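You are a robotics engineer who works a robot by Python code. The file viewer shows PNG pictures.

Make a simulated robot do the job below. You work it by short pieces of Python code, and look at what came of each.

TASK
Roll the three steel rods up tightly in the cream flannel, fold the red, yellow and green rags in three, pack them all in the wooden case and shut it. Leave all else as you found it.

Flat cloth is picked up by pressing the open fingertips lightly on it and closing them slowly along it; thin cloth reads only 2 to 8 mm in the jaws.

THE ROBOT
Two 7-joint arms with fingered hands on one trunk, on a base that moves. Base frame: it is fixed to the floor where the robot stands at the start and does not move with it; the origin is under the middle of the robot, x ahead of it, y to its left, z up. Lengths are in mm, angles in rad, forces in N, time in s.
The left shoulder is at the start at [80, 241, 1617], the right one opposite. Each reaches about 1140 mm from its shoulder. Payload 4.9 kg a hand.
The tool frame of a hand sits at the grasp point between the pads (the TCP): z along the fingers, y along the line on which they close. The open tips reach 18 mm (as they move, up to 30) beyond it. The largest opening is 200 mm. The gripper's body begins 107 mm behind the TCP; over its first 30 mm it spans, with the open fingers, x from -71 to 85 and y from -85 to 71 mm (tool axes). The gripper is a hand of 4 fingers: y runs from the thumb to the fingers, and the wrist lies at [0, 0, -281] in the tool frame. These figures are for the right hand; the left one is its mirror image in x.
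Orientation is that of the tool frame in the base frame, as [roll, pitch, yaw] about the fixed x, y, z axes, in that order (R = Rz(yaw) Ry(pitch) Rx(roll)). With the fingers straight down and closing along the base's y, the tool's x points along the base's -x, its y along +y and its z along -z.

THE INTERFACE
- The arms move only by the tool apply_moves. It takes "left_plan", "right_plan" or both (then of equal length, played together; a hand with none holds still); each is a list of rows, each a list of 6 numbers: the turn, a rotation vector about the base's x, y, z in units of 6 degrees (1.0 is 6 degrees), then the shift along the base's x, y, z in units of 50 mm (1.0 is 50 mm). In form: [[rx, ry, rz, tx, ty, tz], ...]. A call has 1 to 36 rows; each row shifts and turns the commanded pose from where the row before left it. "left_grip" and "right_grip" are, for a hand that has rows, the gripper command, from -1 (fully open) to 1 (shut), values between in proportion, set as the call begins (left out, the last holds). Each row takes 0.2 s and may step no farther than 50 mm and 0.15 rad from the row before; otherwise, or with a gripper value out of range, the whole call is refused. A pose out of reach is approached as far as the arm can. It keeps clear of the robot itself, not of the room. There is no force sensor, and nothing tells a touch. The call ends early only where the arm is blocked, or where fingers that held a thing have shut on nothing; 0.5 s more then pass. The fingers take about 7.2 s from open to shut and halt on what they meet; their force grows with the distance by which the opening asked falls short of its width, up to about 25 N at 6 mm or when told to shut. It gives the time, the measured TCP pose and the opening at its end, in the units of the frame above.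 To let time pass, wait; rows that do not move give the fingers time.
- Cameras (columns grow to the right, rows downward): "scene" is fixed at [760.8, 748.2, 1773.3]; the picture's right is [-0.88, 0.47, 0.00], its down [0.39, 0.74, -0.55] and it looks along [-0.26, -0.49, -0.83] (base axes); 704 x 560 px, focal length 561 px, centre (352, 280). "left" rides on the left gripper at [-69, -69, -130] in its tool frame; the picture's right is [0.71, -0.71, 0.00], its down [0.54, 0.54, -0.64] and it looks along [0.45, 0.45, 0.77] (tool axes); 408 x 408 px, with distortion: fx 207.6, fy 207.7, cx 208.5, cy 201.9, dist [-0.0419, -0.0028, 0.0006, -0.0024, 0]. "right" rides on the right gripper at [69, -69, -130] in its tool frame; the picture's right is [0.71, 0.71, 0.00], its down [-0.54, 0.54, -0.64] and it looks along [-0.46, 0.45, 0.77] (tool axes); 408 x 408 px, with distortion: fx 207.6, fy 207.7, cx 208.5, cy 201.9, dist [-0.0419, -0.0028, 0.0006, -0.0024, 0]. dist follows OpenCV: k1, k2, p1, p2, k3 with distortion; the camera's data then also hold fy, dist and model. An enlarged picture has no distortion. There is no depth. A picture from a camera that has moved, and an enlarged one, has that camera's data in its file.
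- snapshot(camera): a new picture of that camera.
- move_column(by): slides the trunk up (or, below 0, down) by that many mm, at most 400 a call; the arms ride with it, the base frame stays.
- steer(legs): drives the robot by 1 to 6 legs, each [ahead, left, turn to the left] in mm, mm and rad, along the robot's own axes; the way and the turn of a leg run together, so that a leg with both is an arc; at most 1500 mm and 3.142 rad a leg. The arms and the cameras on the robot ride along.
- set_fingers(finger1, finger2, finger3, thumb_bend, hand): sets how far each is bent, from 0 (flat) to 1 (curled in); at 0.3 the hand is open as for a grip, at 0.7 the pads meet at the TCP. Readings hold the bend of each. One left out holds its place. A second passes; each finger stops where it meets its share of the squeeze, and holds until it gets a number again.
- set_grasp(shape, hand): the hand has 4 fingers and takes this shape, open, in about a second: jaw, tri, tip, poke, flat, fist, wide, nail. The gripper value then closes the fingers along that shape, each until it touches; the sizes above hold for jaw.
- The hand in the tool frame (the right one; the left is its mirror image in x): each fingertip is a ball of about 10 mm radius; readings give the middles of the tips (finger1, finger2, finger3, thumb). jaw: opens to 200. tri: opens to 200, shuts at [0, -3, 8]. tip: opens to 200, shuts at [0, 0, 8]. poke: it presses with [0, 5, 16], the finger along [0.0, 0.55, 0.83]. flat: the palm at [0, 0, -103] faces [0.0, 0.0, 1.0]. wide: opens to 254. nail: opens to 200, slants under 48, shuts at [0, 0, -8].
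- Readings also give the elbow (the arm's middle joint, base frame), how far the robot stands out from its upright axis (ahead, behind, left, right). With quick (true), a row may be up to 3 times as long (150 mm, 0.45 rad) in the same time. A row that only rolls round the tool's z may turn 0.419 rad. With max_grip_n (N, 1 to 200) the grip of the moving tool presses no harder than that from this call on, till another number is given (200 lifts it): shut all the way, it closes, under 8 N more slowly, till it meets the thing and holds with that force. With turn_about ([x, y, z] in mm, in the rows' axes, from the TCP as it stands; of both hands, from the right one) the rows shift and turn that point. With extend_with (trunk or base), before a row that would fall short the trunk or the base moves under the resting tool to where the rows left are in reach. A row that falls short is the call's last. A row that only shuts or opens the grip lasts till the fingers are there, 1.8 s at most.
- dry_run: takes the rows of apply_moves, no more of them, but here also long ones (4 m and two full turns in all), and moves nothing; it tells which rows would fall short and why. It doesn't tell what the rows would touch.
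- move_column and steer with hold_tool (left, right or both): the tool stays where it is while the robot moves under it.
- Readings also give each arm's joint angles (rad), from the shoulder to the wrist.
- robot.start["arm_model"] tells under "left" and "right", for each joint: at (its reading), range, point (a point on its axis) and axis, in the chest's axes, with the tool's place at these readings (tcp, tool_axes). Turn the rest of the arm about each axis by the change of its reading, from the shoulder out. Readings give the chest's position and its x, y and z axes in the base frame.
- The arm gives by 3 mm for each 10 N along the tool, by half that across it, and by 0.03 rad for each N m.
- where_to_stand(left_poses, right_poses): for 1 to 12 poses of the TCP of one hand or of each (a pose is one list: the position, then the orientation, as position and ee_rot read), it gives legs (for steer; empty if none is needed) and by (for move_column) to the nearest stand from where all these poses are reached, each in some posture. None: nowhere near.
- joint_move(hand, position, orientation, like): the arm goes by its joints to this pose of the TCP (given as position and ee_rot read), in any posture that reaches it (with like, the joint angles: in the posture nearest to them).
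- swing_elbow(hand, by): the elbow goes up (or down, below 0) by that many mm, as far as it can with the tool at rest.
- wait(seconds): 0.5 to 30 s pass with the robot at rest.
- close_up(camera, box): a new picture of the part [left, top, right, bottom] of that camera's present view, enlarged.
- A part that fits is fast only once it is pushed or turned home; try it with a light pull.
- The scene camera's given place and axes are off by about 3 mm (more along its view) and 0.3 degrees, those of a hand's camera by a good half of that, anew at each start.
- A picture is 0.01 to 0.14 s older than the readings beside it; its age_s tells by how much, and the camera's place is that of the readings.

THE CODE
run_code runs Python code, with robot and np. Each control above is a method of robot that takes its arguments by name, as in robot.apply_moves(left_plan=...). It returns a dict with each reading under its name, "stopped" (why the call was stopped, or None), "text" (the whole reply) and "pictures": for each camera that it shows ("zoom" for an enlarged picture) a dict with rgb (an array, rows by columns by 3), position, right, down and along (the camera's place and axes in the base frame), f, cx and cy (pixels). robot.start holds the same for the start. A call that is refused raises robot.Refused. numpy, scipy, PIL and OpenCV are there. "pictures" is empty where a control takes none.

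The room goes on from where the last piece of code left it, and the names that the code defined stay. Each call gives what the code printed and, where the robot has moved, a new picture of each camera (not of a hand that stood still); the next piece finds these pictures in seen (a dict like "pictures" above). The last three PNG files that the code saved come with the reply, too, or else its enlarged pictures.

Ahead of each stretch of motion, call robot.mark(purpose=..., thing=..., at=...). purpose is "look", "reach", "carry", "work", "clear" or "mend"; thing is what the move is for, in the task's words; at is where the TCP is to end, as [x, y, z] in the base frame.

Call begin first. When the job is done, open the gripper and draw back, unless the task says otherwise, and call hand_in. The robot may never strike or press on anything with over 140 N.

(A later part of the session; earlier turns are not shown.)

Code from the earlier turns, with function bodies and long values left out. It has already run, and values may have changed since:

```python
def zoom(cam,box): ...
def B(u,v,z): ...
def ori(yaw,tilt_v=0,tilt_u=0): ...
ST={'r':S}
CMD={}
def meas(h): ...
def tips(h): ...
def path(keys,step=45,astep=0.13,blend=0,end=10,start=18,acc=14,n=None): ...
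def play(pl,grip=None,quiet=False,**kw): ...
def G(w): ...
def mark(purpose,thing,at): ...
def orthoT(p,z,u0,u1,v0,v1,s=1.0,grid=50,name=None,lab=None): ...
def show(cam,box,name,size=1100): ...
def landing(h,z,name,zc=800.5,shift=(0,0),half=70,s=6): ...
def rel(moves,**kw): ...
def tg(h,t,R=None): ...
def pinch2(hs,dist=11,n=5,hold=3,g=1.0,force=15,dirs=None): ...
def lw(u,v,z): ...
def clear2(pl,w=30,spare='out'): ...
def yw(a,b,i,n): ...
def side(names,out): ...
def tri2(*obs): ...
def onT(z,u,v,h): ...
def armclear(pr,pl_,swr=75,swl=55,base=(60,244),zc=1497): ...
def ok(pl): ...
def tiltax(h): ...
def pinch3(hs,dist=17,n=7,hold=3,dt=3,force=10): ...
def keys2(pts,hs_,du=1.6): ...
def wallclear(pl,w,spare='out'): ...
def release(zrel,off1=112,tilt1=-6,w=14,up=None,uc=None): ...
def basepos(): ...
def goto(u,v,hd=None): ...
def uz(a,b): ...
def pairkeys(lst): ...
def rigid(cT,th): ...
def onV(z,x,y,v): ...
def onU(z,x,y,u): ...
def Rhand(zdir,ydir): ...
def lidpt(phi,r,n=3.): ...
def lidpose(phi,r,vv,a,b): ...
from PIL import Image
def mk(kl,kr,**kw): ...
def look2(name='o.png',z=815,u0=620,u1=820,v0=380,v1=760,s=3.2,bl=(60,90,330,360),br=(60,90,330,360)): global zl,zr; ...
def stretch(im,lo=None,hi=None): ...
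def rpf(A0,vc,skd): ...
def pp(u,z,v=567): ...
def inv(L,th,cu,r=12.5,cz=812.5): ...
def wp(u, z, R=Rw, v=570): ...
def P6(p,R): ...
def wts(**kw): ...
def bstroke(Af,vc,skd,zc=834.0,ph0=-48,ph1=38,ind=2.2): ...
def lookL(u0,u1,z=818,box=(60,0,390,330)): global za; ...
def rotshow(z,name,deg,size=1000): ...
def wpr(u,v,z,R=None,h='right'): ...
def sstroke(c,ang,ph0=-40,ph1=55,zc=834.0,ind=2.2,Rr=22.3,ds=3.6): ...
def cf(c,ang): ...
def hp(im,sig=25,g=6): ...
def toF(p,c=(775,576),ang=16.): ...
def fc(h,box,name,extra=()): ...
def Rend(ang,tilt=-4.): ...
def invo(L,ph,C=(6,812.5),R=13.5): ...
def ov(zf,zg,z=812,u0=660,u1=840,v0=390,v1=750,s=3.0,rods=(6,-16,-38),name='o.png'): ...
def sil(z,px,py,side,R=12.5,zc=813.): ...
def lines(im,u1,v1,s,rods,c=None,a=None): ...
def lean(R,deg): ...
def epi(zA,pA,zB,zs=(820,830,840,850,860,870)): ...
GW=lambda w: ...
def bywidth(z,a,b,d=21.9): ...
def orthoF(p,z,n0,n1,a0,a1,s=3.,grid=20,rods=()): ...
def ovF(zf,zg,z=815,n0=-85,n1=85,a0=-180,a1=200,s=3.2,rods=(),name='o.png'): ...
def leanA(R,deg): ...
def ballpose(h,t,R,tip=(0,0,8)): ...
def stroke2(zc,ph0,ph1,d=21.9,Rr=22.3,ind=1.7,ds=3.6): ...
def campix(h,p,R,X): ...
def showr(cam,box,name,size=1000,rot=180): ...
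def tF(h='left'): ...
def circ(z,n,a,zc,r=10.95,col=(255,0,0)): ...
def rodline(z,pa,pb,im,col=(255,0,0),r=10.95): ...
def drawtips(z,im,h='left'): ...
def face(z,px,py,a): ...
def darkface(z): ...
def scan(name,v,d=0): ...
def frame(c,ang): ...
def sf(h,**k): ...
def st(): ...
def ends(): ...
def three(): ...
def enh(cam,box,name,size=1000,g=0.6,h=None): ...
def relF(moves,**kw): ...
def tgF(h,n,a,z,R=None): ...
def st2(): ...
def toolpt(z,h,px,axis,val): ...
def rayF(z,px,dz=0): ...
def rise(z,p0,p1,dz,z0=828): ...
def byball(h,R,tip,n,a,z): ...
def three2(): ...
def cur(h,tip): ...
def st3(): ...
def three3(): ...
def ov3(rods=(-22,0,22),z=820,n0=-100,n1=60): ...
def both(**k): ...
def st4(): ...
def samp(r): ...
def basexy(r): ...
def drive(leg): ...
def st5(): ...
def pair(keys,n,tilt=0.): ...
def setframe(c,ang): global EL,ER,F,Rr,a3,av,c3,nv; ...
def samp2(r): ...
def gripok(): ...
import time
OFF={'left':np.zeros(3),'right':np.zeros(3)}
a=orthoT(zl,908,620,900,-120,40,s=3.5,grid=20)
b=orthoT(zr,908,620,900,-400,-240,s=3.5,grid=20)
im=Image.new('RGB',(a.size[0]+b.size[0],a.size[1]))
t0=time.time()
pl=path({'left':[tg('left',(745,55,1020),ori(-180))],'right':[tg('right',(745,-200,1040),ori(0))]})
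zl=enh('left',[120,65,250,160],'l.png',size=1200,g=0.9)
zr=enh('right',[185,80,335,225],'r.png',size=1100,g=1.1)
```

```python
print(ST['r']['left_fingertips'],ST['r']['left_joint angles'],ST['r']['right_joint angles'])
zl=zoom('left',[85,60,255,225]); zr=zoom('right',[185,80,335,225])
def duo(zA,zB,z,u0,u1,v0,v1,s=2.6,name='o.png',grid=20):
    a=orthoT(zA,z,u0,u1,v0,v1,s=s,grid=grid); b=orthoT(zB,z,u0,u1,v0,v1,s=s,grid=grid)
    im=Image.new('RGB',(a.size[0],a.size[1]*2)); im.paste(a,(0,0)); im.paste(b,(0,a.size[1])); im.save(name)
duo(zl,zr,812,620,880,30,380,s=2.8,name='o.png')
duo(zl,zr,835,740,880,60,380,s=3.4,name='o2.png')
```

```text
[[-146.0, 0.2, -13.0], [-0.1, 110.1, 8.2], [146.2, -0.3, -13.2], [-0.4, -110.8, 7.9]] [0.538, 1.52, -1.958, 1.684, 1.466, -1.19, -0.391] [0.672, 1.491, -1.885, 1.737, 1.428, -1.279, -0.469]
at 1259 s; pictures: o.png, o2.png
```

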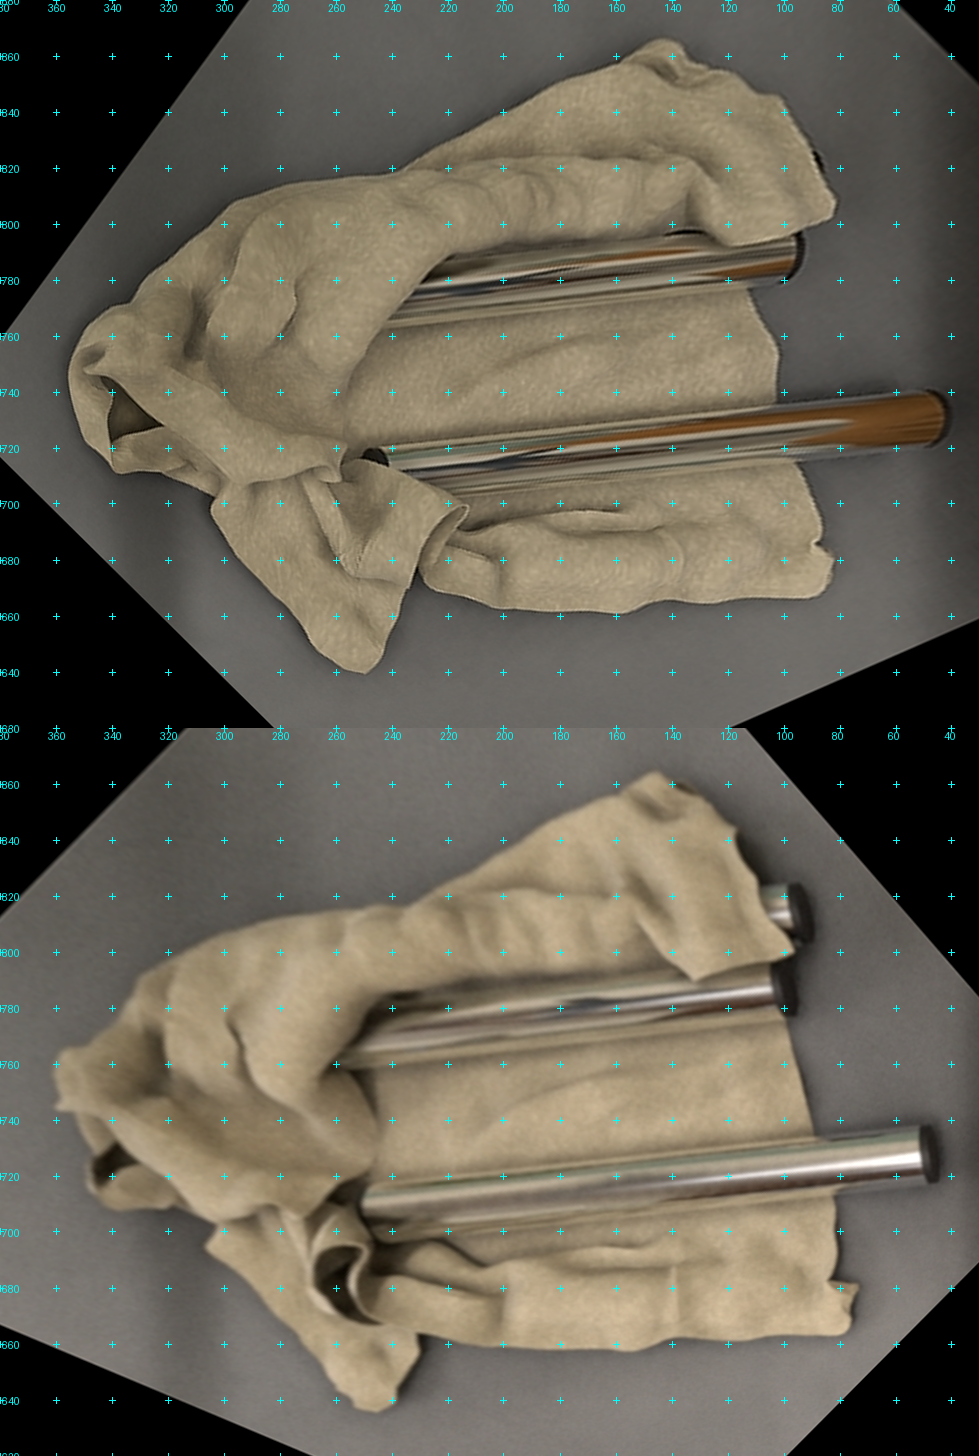

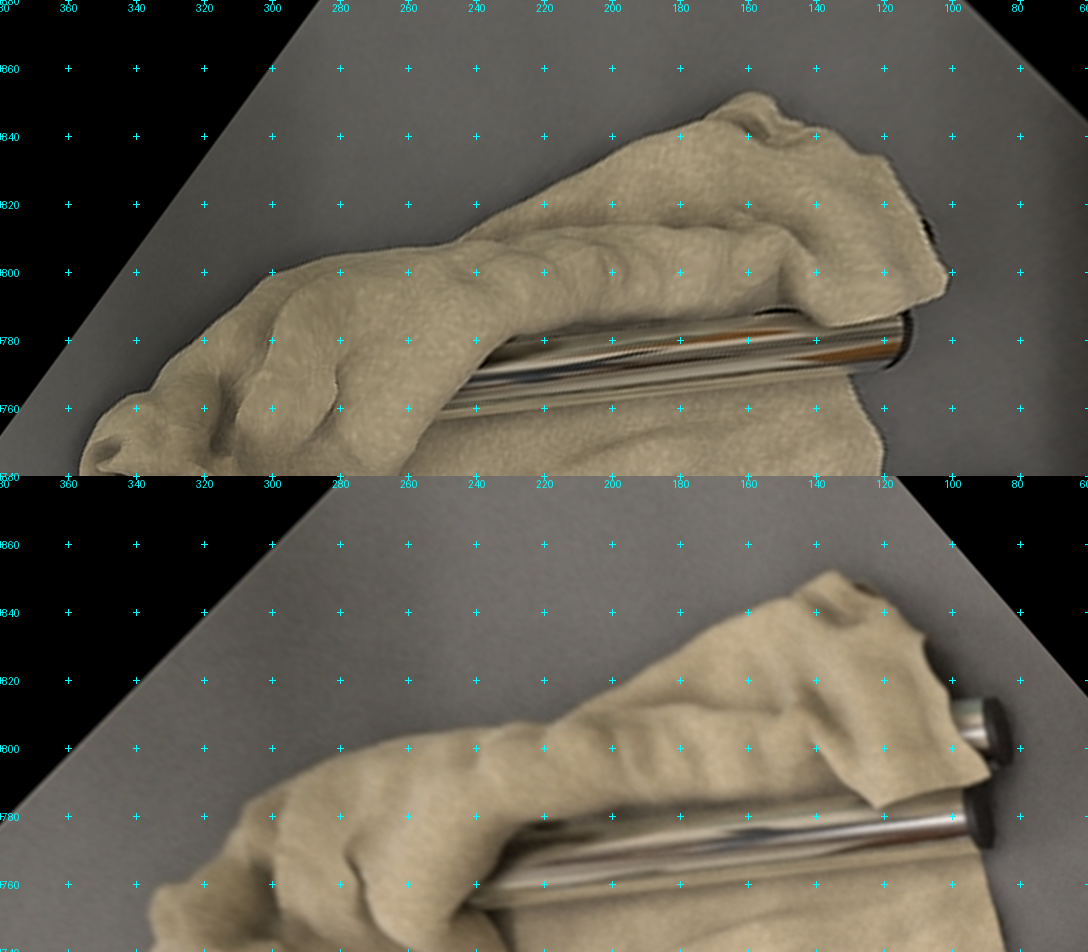

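```python
def fresh():
    for h in ('left','right'): OFF[h]=meas(h)[0]-CMD[h][0]
fresh()
mark('reach','cream flannel',B(782,282,841))
pl=path({'left':[tg('left',(775,320,930),ori(-180)),tg('left',(781,283,862),ori(-180+4))],'right':[tg('right',(800,85,985),ori(0)),tg('right',(811,120,862),ori(4))]},blend=15,step=14,start=6,acc=3,end=6)
print(len(pl['left']),clear2(pl,35),wallclear({'right':pl['right']},35),ok(pl))
```

```text
19 [104, 103, 102, 100, 98, 97, 95, 92, 87, 80, 72, 64, 56, 48, 40, 31, 25, 20, 17] [999, 999, 999, 999, 999, 999, 999, 999, 999, 999, 999, 999, -144, -156, -160, -172, -184, -196, -198] True
at 1259 s; pictures: scene
```

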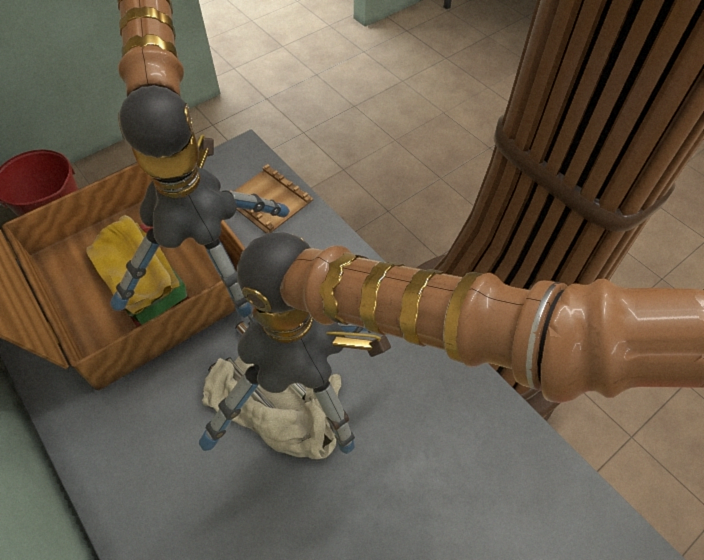

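```python
pl=path({'left':[tg('left',(775,320,930),ori(-180)),tg('left',(781,283,862),ori(-180+4))],'right':[tg('right',(800,85,985),ori(0)),tg('right',(811,120,862),ori(4))]},blend=15,step=14,start=6,acc=3,end=6,n=30)
play(pl,grip={'left':G(40),'right':G(30)}); fresh()
print(tips('left').round(1),tips('right').round(1))
zl=zoom('left',[60,40,360,300]); zr=zoom('right',[60,40,360,300])
landing('left',zl,'l.png',zc=831,half=60,s=7); landing('right',zr,'r.png',zc=825,half=60,s=7)
```

```text
left t=1265.7 T [781.3 282.3 862.3] err [ 0.3 -0.7  0.3] rot err 0.1 w 40.4 tip bend [0.0, 0.62, 0.0, 0.62] q [0.377, 1.288, -2.035, 1.286, 1.396, -1.058, -0.48]
right t=1265.7 T [811.1 119.7 861.5] err [ 0.1 -0.3 -0.5] rot err 0.3 w 29.2 tip bend [0.0, 0.64, 0.0, 0.64] q [0.358, 1.225, -1.927, 1.169, 1.361, -1.121, -0.71]
[[635.7 271.9 875.6]
 [783.  253.7 854.1]
 [924.  292.8 872.8]
 [778.7 312.8 854.7]] [[667.7 110.5 873.2]
 [809.6 144.  853.7]
 [955.6 129.8 873.2]
 [812.9  95.  853.5]]
at 1266 s; pictures: scene, right, left, l.png, r.png
```

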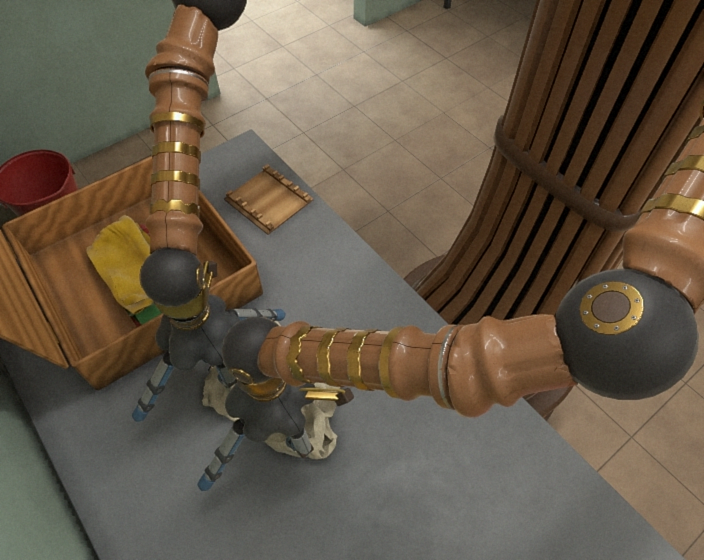

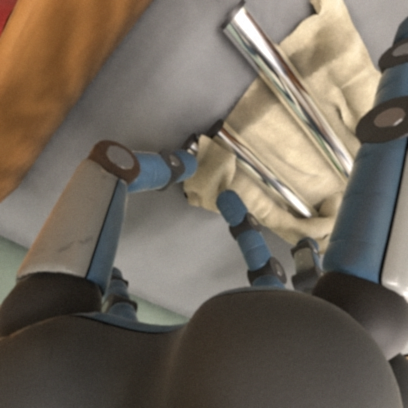

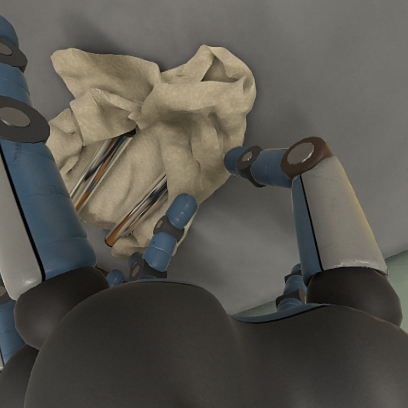

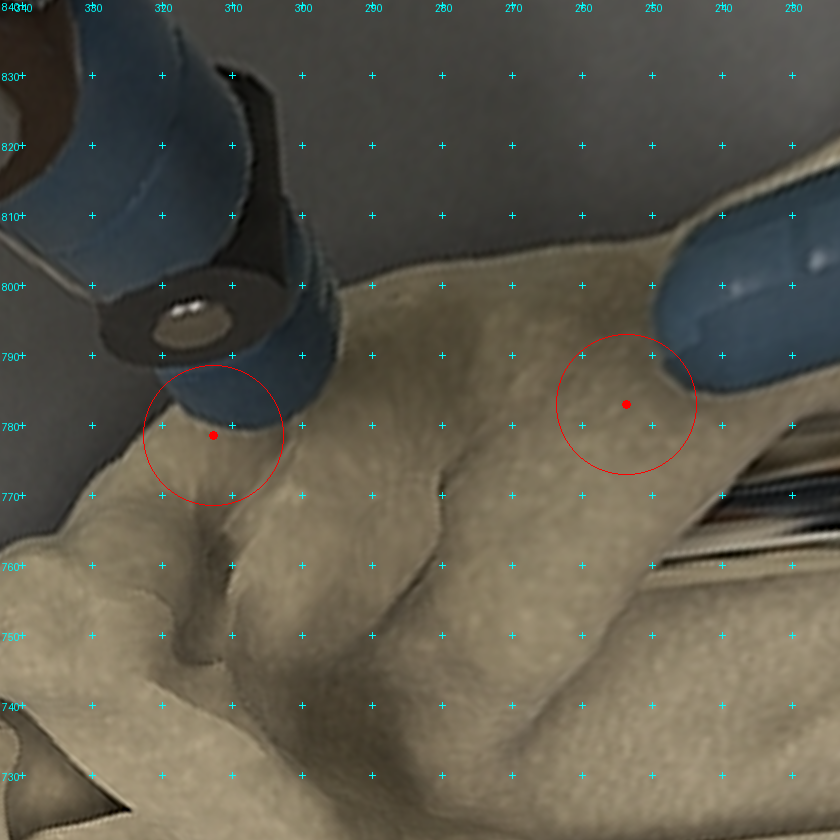

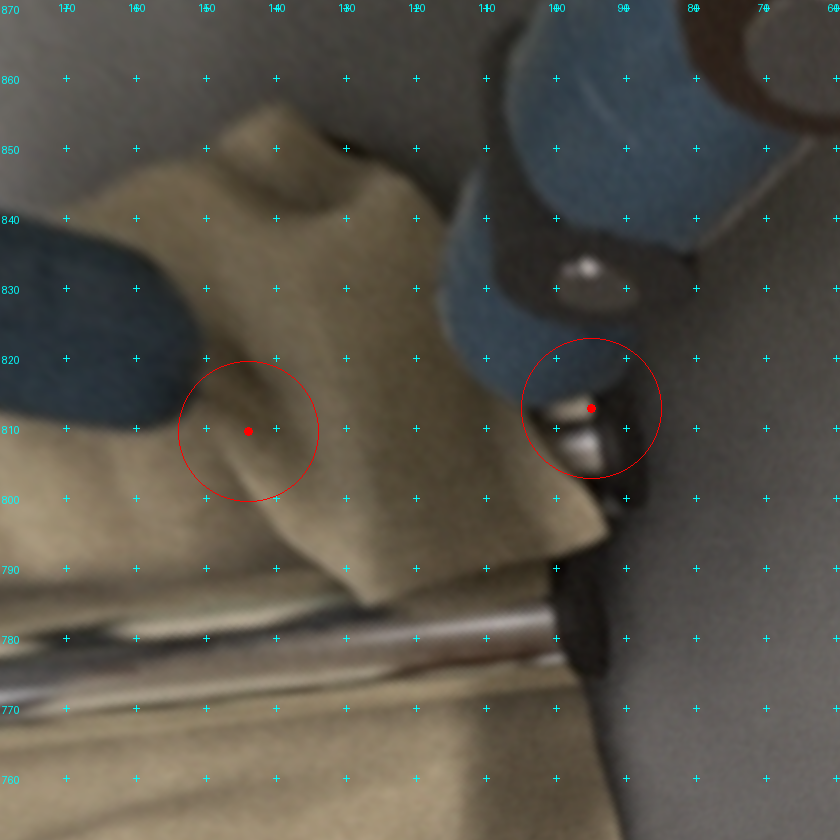

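```python
play(path({'left':[tg('left',(784,279,838.5))],'right':[tg('right',(811.5,121,840.3))]},n=4))
pinch2(['left','right'],dist=0,n=1,hold=8,force=15)
mark('work','cream flannel',B(900,280,850))
play(rel({'left':[(8,0,35)],'right':[(8,0,35)]},n=4))
enh('left',[60,40,360,300],'l.png',size=900,g=0.85); enh('right',[110,40,360,290],'r.png',size=900,g=1.0)
```

```text
left t=1267.0 T [783.7 279.1 839.6] err [ 0.  -0.6  1.4] rot err 0.1 w 40.9 tip bend [0.0, 0.63, 0.0, 0.62] q [0.353, 1.248, -2.035, 1.22, 1.391, -1.037, -0.51]
right t=1267.0 T [811.2 120.5 841. ] err [-0.2 -0.7  0.2] rot err 0.3 w 29.2 tip bend [0.0, 0.64, 0.0, 0.64] q [0.333, 1.197, -1.936, 1.114, 1.361, -1.093, -0.733]
left t=1271.1 T [783.3 278.9 839.5] err [-0.4 -0.8  1.3] rot err 0.1 w 0.4 tip bend [0.26, 0.72, 0.26, 0.68] q [0.349, 1.248, -2.035, 1.218, 1.391, -1.038, -0.508]
right t=1271.1 T [811.6 121.3 843.9] err [0.2 0.  3.1] rot err 0.3 w 0.0 tip bend [0.26, 0.68, 0.26, 0.7] q [0.337, 1.201, -1.932, 1.117, 1.363, -1.094, -0.733]
left t=1272.4 T [791.4 279.2 873.2] err [-0.2 -0.5  0. ] rot err 0.1 w 0.8 tip bend [0.28, 0.72, 0.28, 0.68] q [0.37, 1.293, -2.009, 1.271, 1.407, -1.08, -0.497]
right t=1272.4 T [819.2 120.9 875.4] err [-0.3 -0.4 -0.4] rot err 0.3 w 0.0 tip bend [0.26, 0.68, 0.26, 0.7] q [0.351, 1.251, -1.927, 1.168, 1.389, -1.127, -0.716]
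at 1272 s; pictures: scene, right, left, l.png, r.png
```

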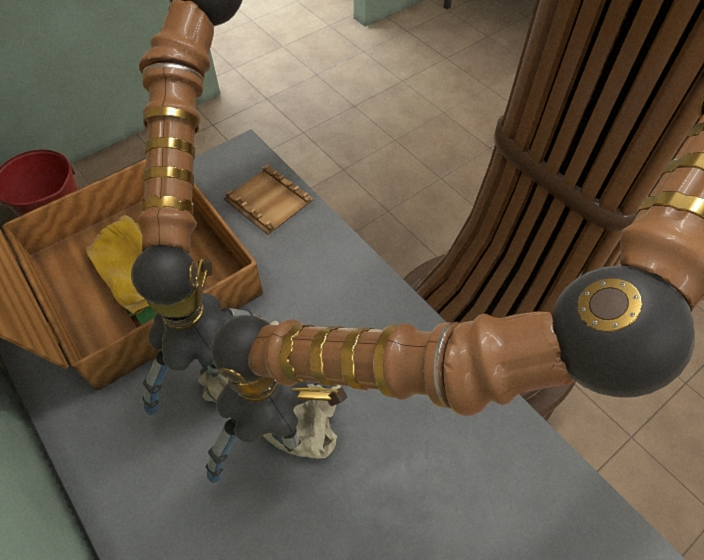

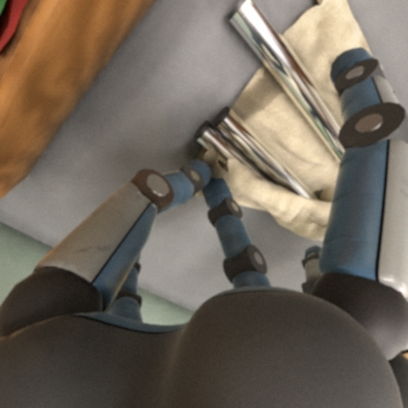

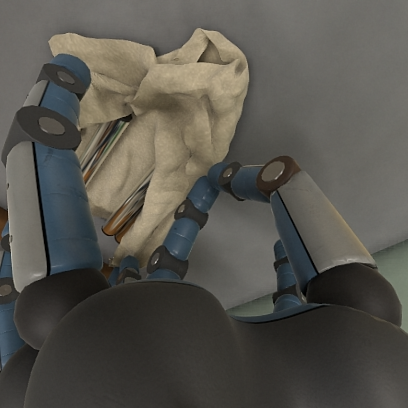

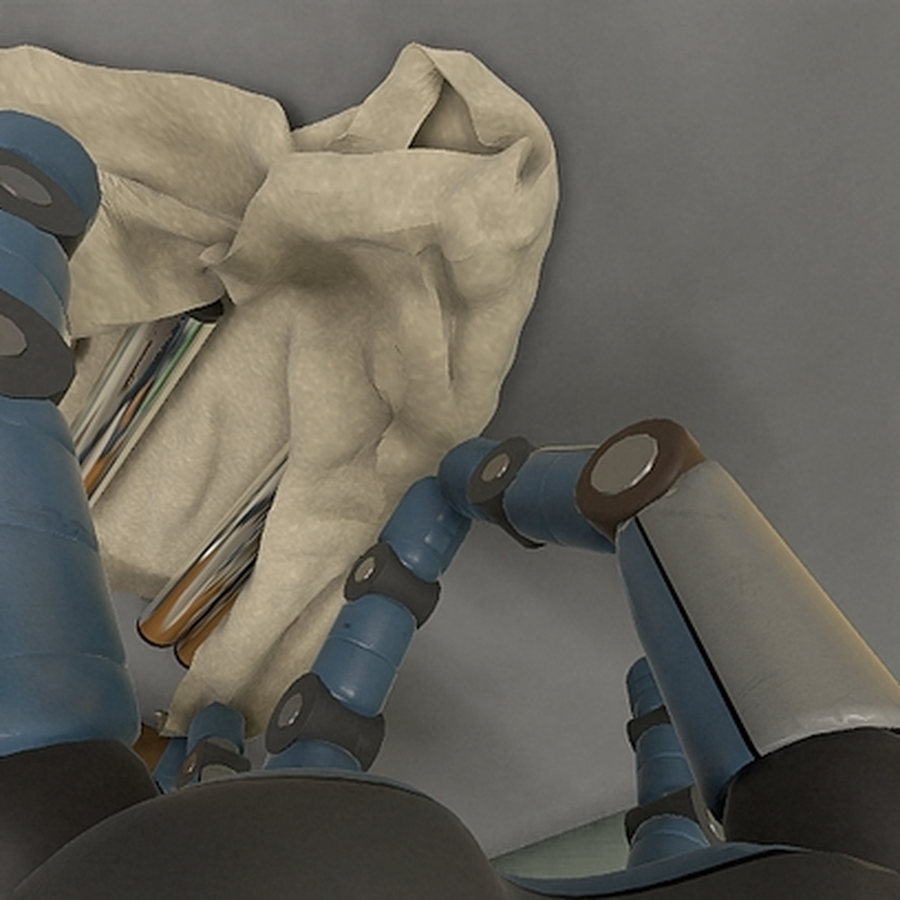

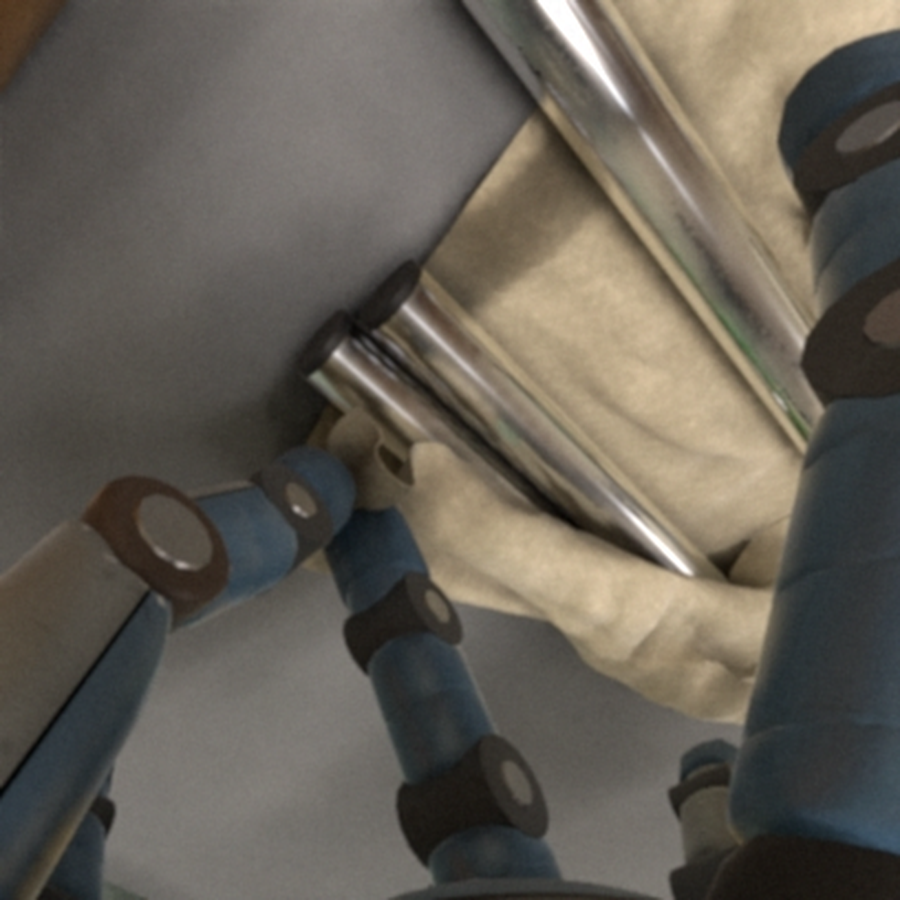

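```python
pl=path({'right':[tg('right',(860,124,895)),tg('right',(905,128,880))],'left':[tg('left',(790,310,905)),tg('left',(790,330,925))]},blend=10,step=20)
print(clear2(pl,30,'in'))
play(pl,grip={'left':G(40)})
zl=enh('left',[40,0,340,300],'l.png',size=1100,g=0.85); zr=enh('right',[130,40,380,290],'r.png',size=900,g=1.0)
```

```text
[31, 49, 67, 83, 98, 106]
right t=1274.5 T [905.7 128.5 879.2] err [ 0.7  0.2 -1.3] rot err 0.4 w 0.0 tip bend [0.26, 0.68, 0.26, 0.7] q [0.129, 1.211, -1.785, 0.677, 1.496, -1.152, -1.03]
left t=1274.5 T [789.9 331.2 925.2] err [0.2 0.4 0.5] rot err 0.1 w 39.1 tip bend [0.0, 0.62, 0.0, 0.62] q [0.494, 1.379, -2.005, 1.414, 1.429, -1.117, -0.508]
at 1275 s; pictures: scene, right, left, l.png, r.png
```

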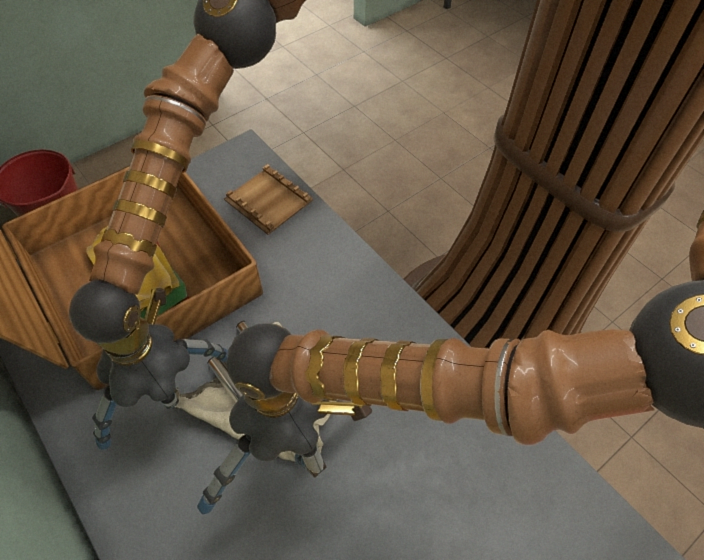

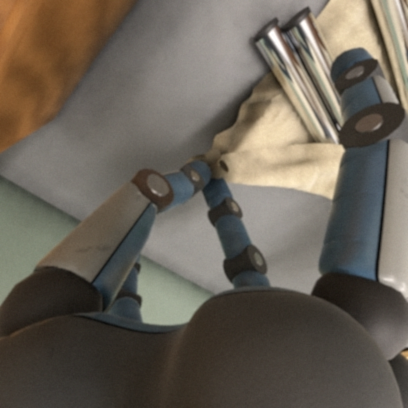

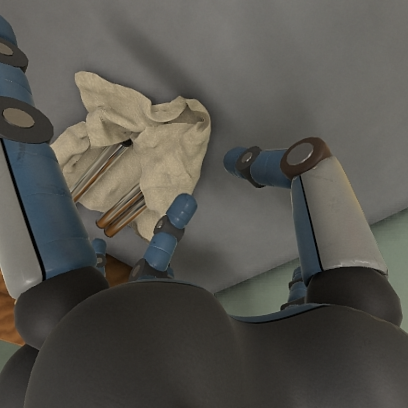

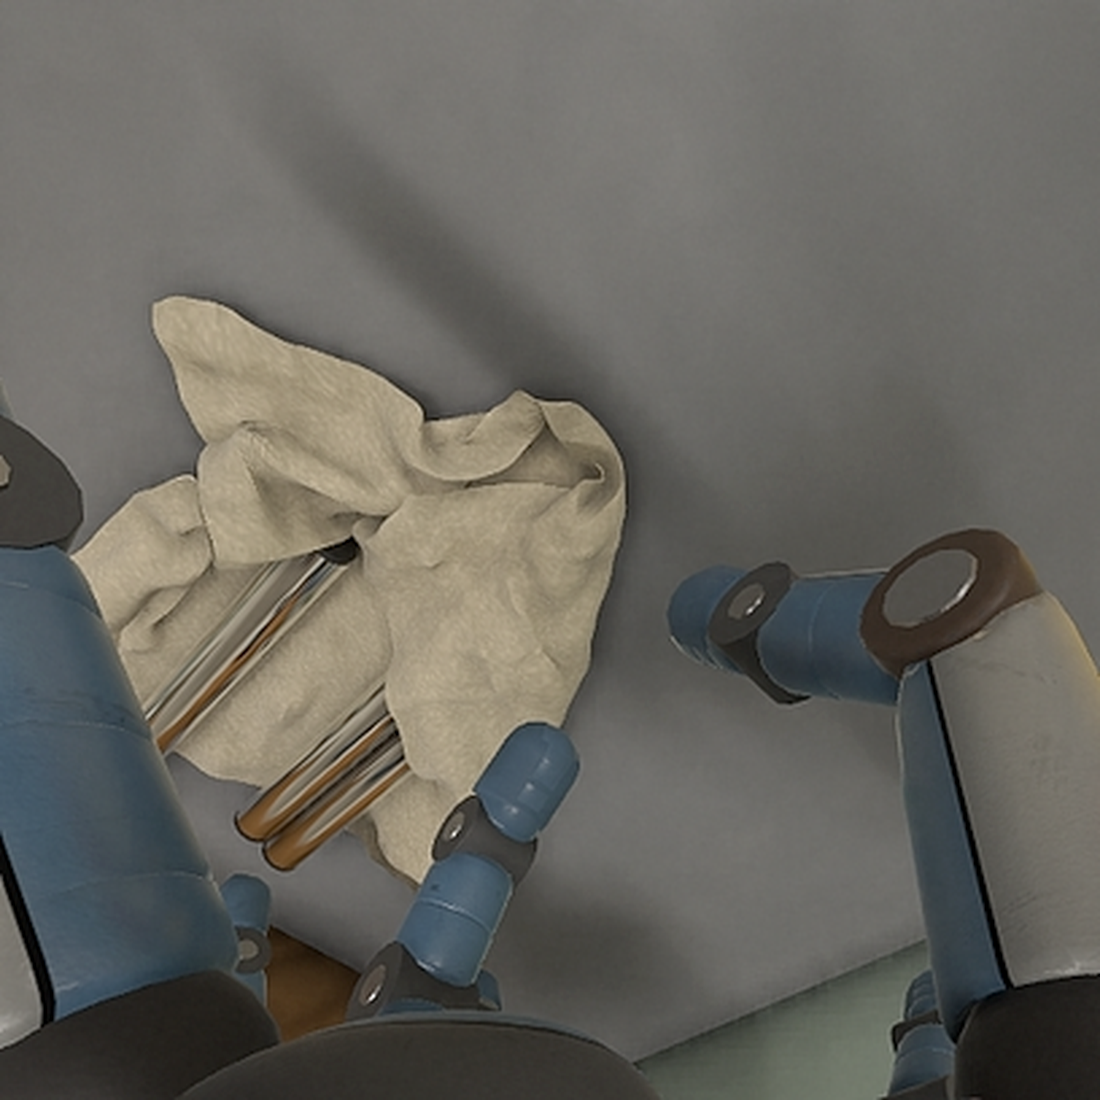

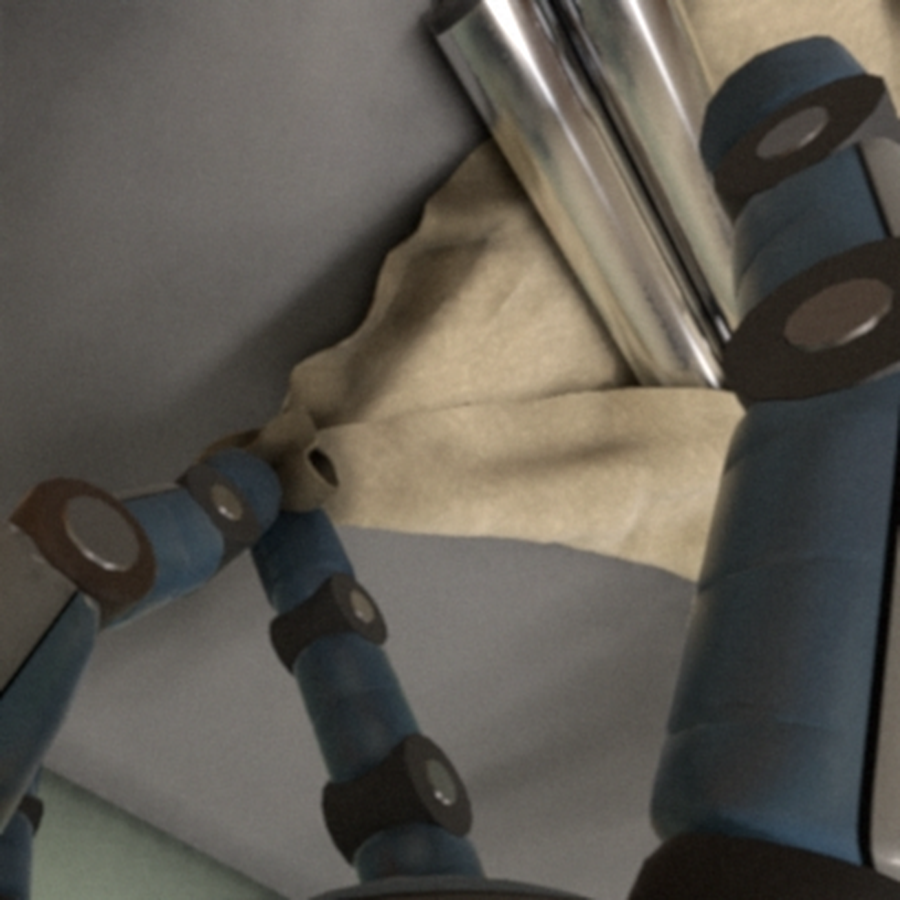

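```python
zl=enh('left',[85,85,215,215],'l.png',size=1200,g=0.9)
orthoT(zl,822,620,860,180,380,s=4.5,grid=20,name='o.png')
```

```text
at 1275 s; pictures: l.png, o.png
```

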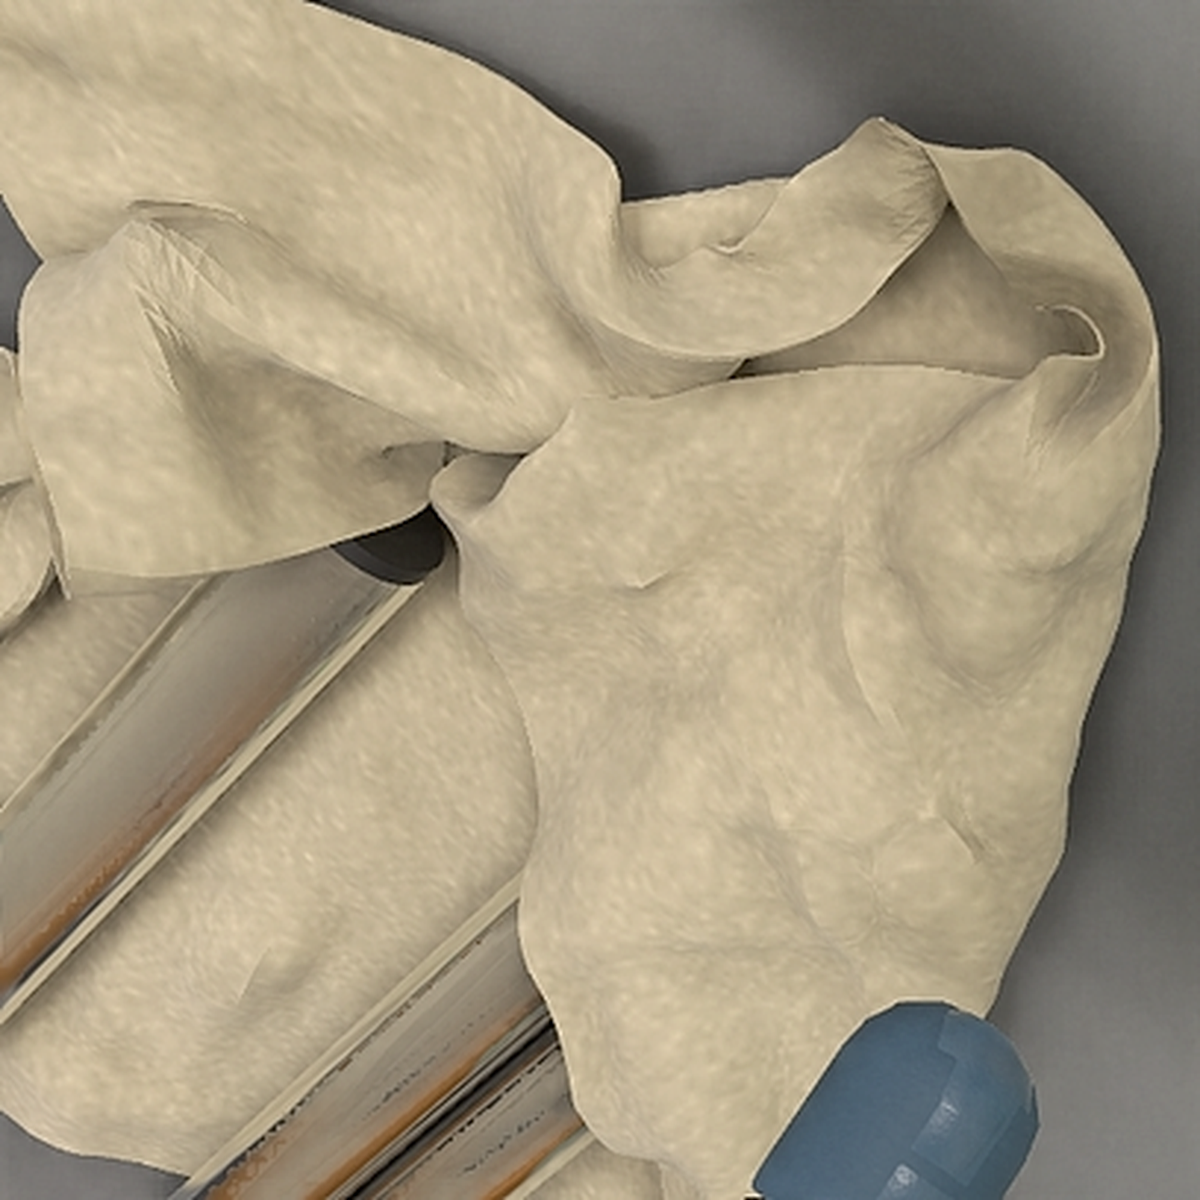

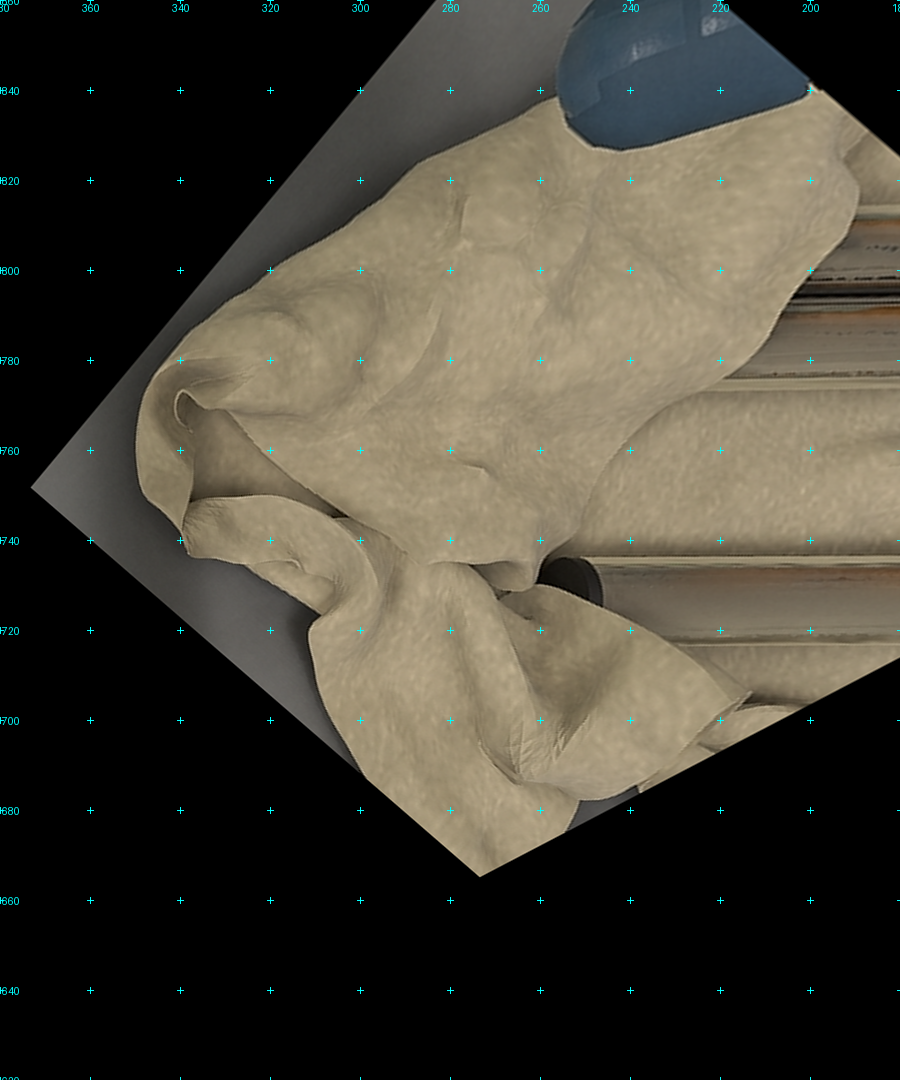

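```python
zl=zoom('left',[40,60,230,260]); zr=zoom('right',[200,0,408,200])
duo(zl,zr,812.5,680,860,30,330,s=3.4,name='o.png')
```

```text
at 1275 s; pictures: o.png
```

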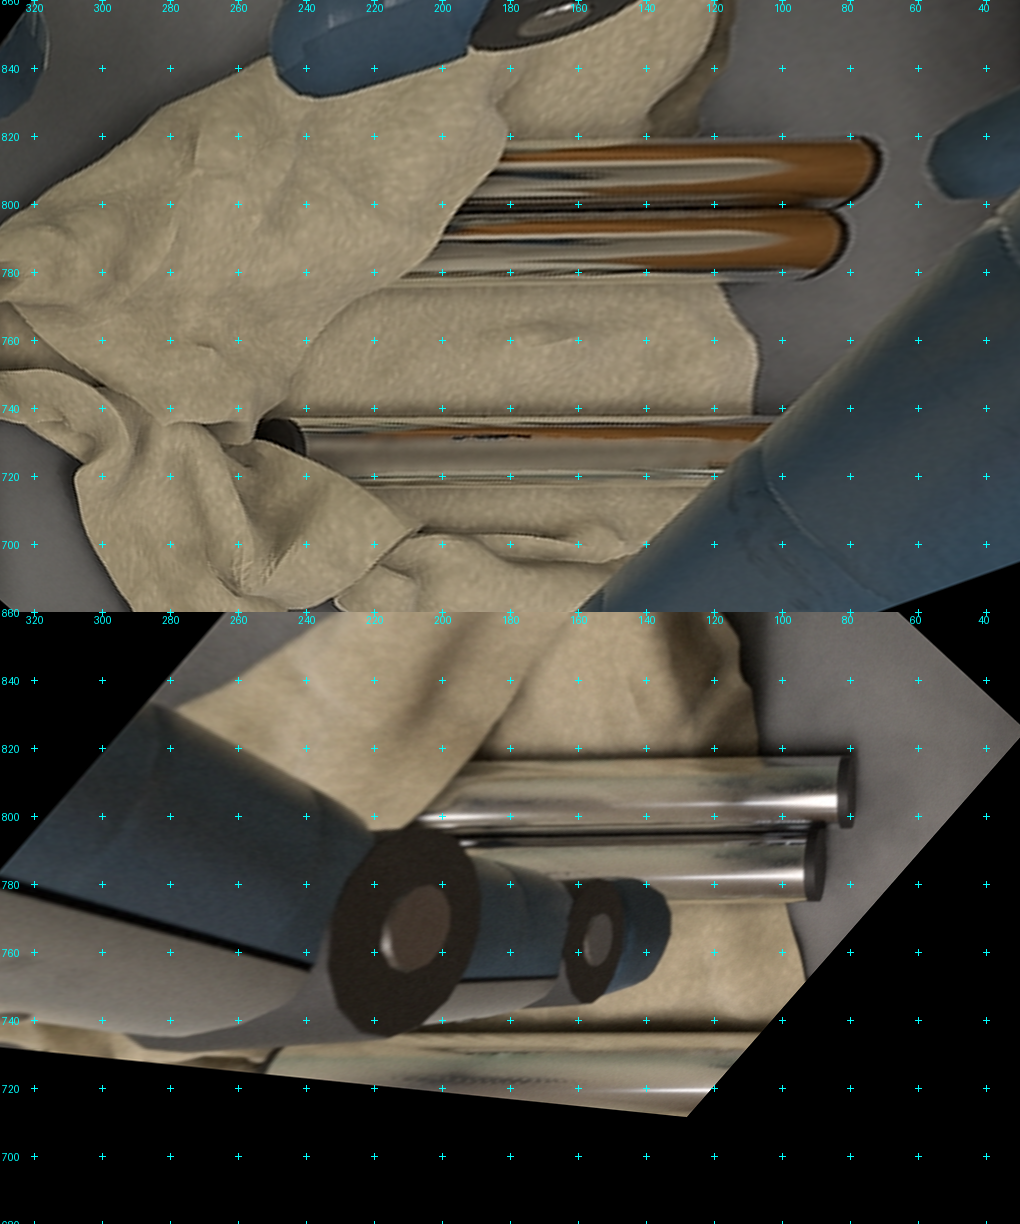

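```python
mark('reach','cream flannel',B(786,254,840))
pl=path({'left':[tg('left',(786,262,870),ori(-180)),tg('left',(786,254,839.5),ori(-180))],'right':[tg('right',(900,128,868)),tg('right',(895,128,858))]},blend=8,step=25,end=6)
print(clear2(pl,32,'out'))
play(pl,grip={'left':G(32)})
enh('left',[100,80,300,280],'l0.png',size=700,g=0.85)
pinch2(['left'],dist=0,n=1,hold=8,force=15)
mark('work','cream flannel',B(880,350,850))
play(rel({'left':[(5,10,35)]},n=4))
enh('left',[60,40,360,300],'l.png',size=900,g=0.85)
```

```text
[97, 86, 75, 57, 45, 41, 40]
left t=1276.4 T [785.4 254.2 840.7] err [-0.2 -0.5  1.5] rot err 0.3 w 32.2 tip bend [0.0, 0.64, 0.0, 0.64] q [0.3, 1.244, -2.019, 1.189, 1.4, -1.047, -0.56]
right t=1276.4 T [895.3 127.4 858.1] err [ 0.4 -0.8 -0.4] rot err 0.4 w 0.0 tip bend [0.26, 0.68, 0.26, 0.7] q [0.133, 1.182, -1.789, 0.679, 1.473, -1.129, -1.021]
left t=1280.6 T [786.4 253.1 843.9] err [ 0.7 -1.6  4.7] rot err 0.3 w 0.0 tip bend [0.26, 0.68, 0.25, 0.7] q [0.304, 1.248, -2.016, 1.192, 1.401, -1.045, -0.56]
left t=1281.9 T [791.1 264.8 874.3] err [0.4 0.  0.1] rot err 0.3 w 0.0 tip bend [0.14, 0.7, 0.14, 0.7] q [0.339, 1.299, -2.014, 1.258, 1.421, -1.075, -0.55]
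at 1282 s; pictures: scene, right, left, l0.png, l.png
```

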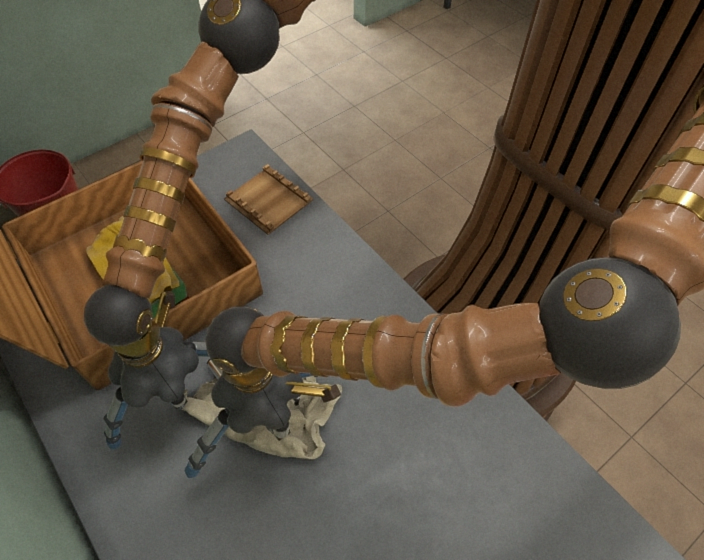

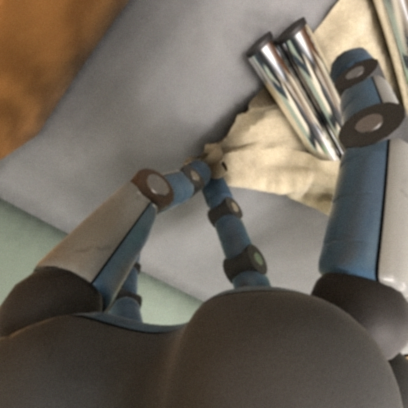

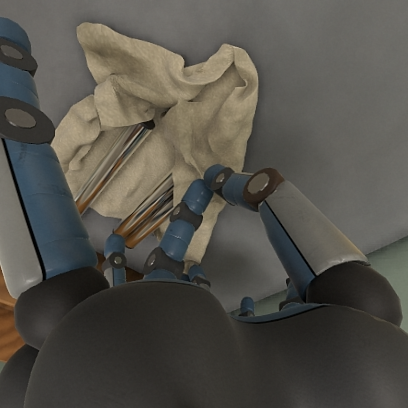

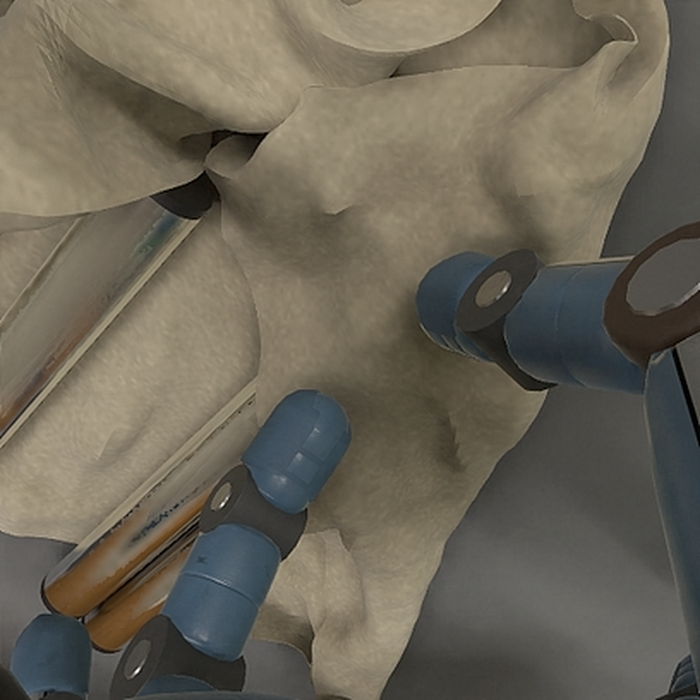

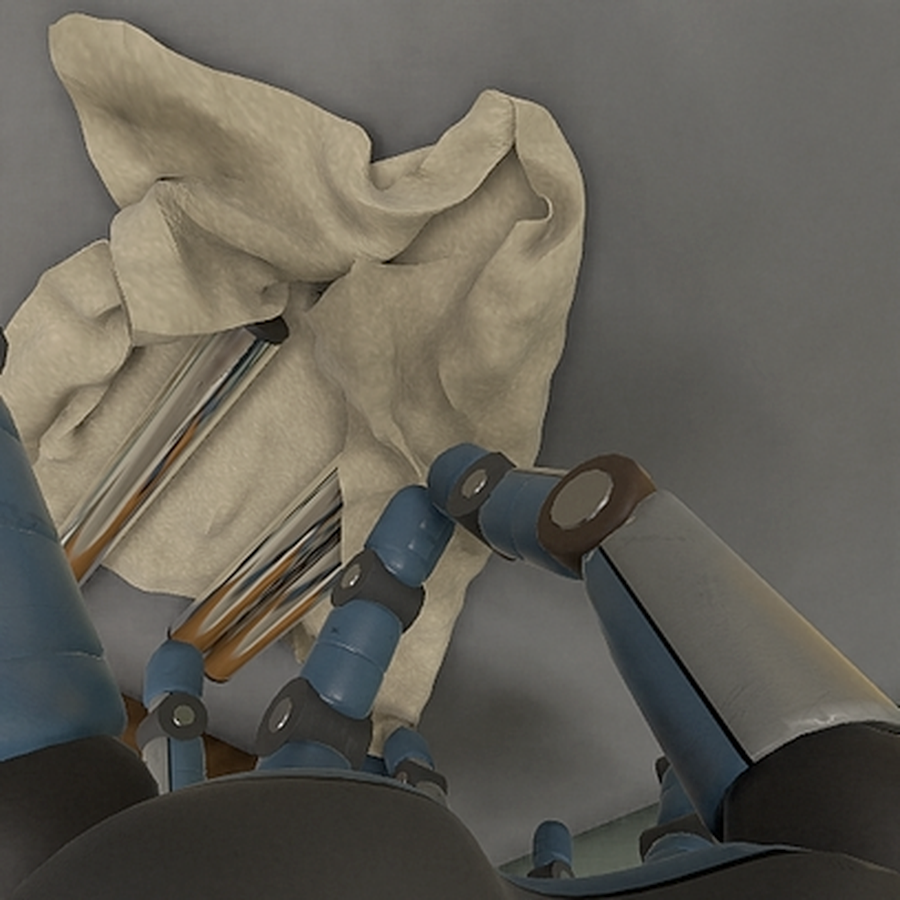

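```python
zl=enh('left',[140,130,260,250],'l.png',size=1000,g=0.85); show('scene',[170,340,350,480],'s.png',1000); enh('right',[190,110,370,250],'r.png',size=900,g=1.0)
```

```text
at 1283 s; pictures: l.png, s.png, r.png
```

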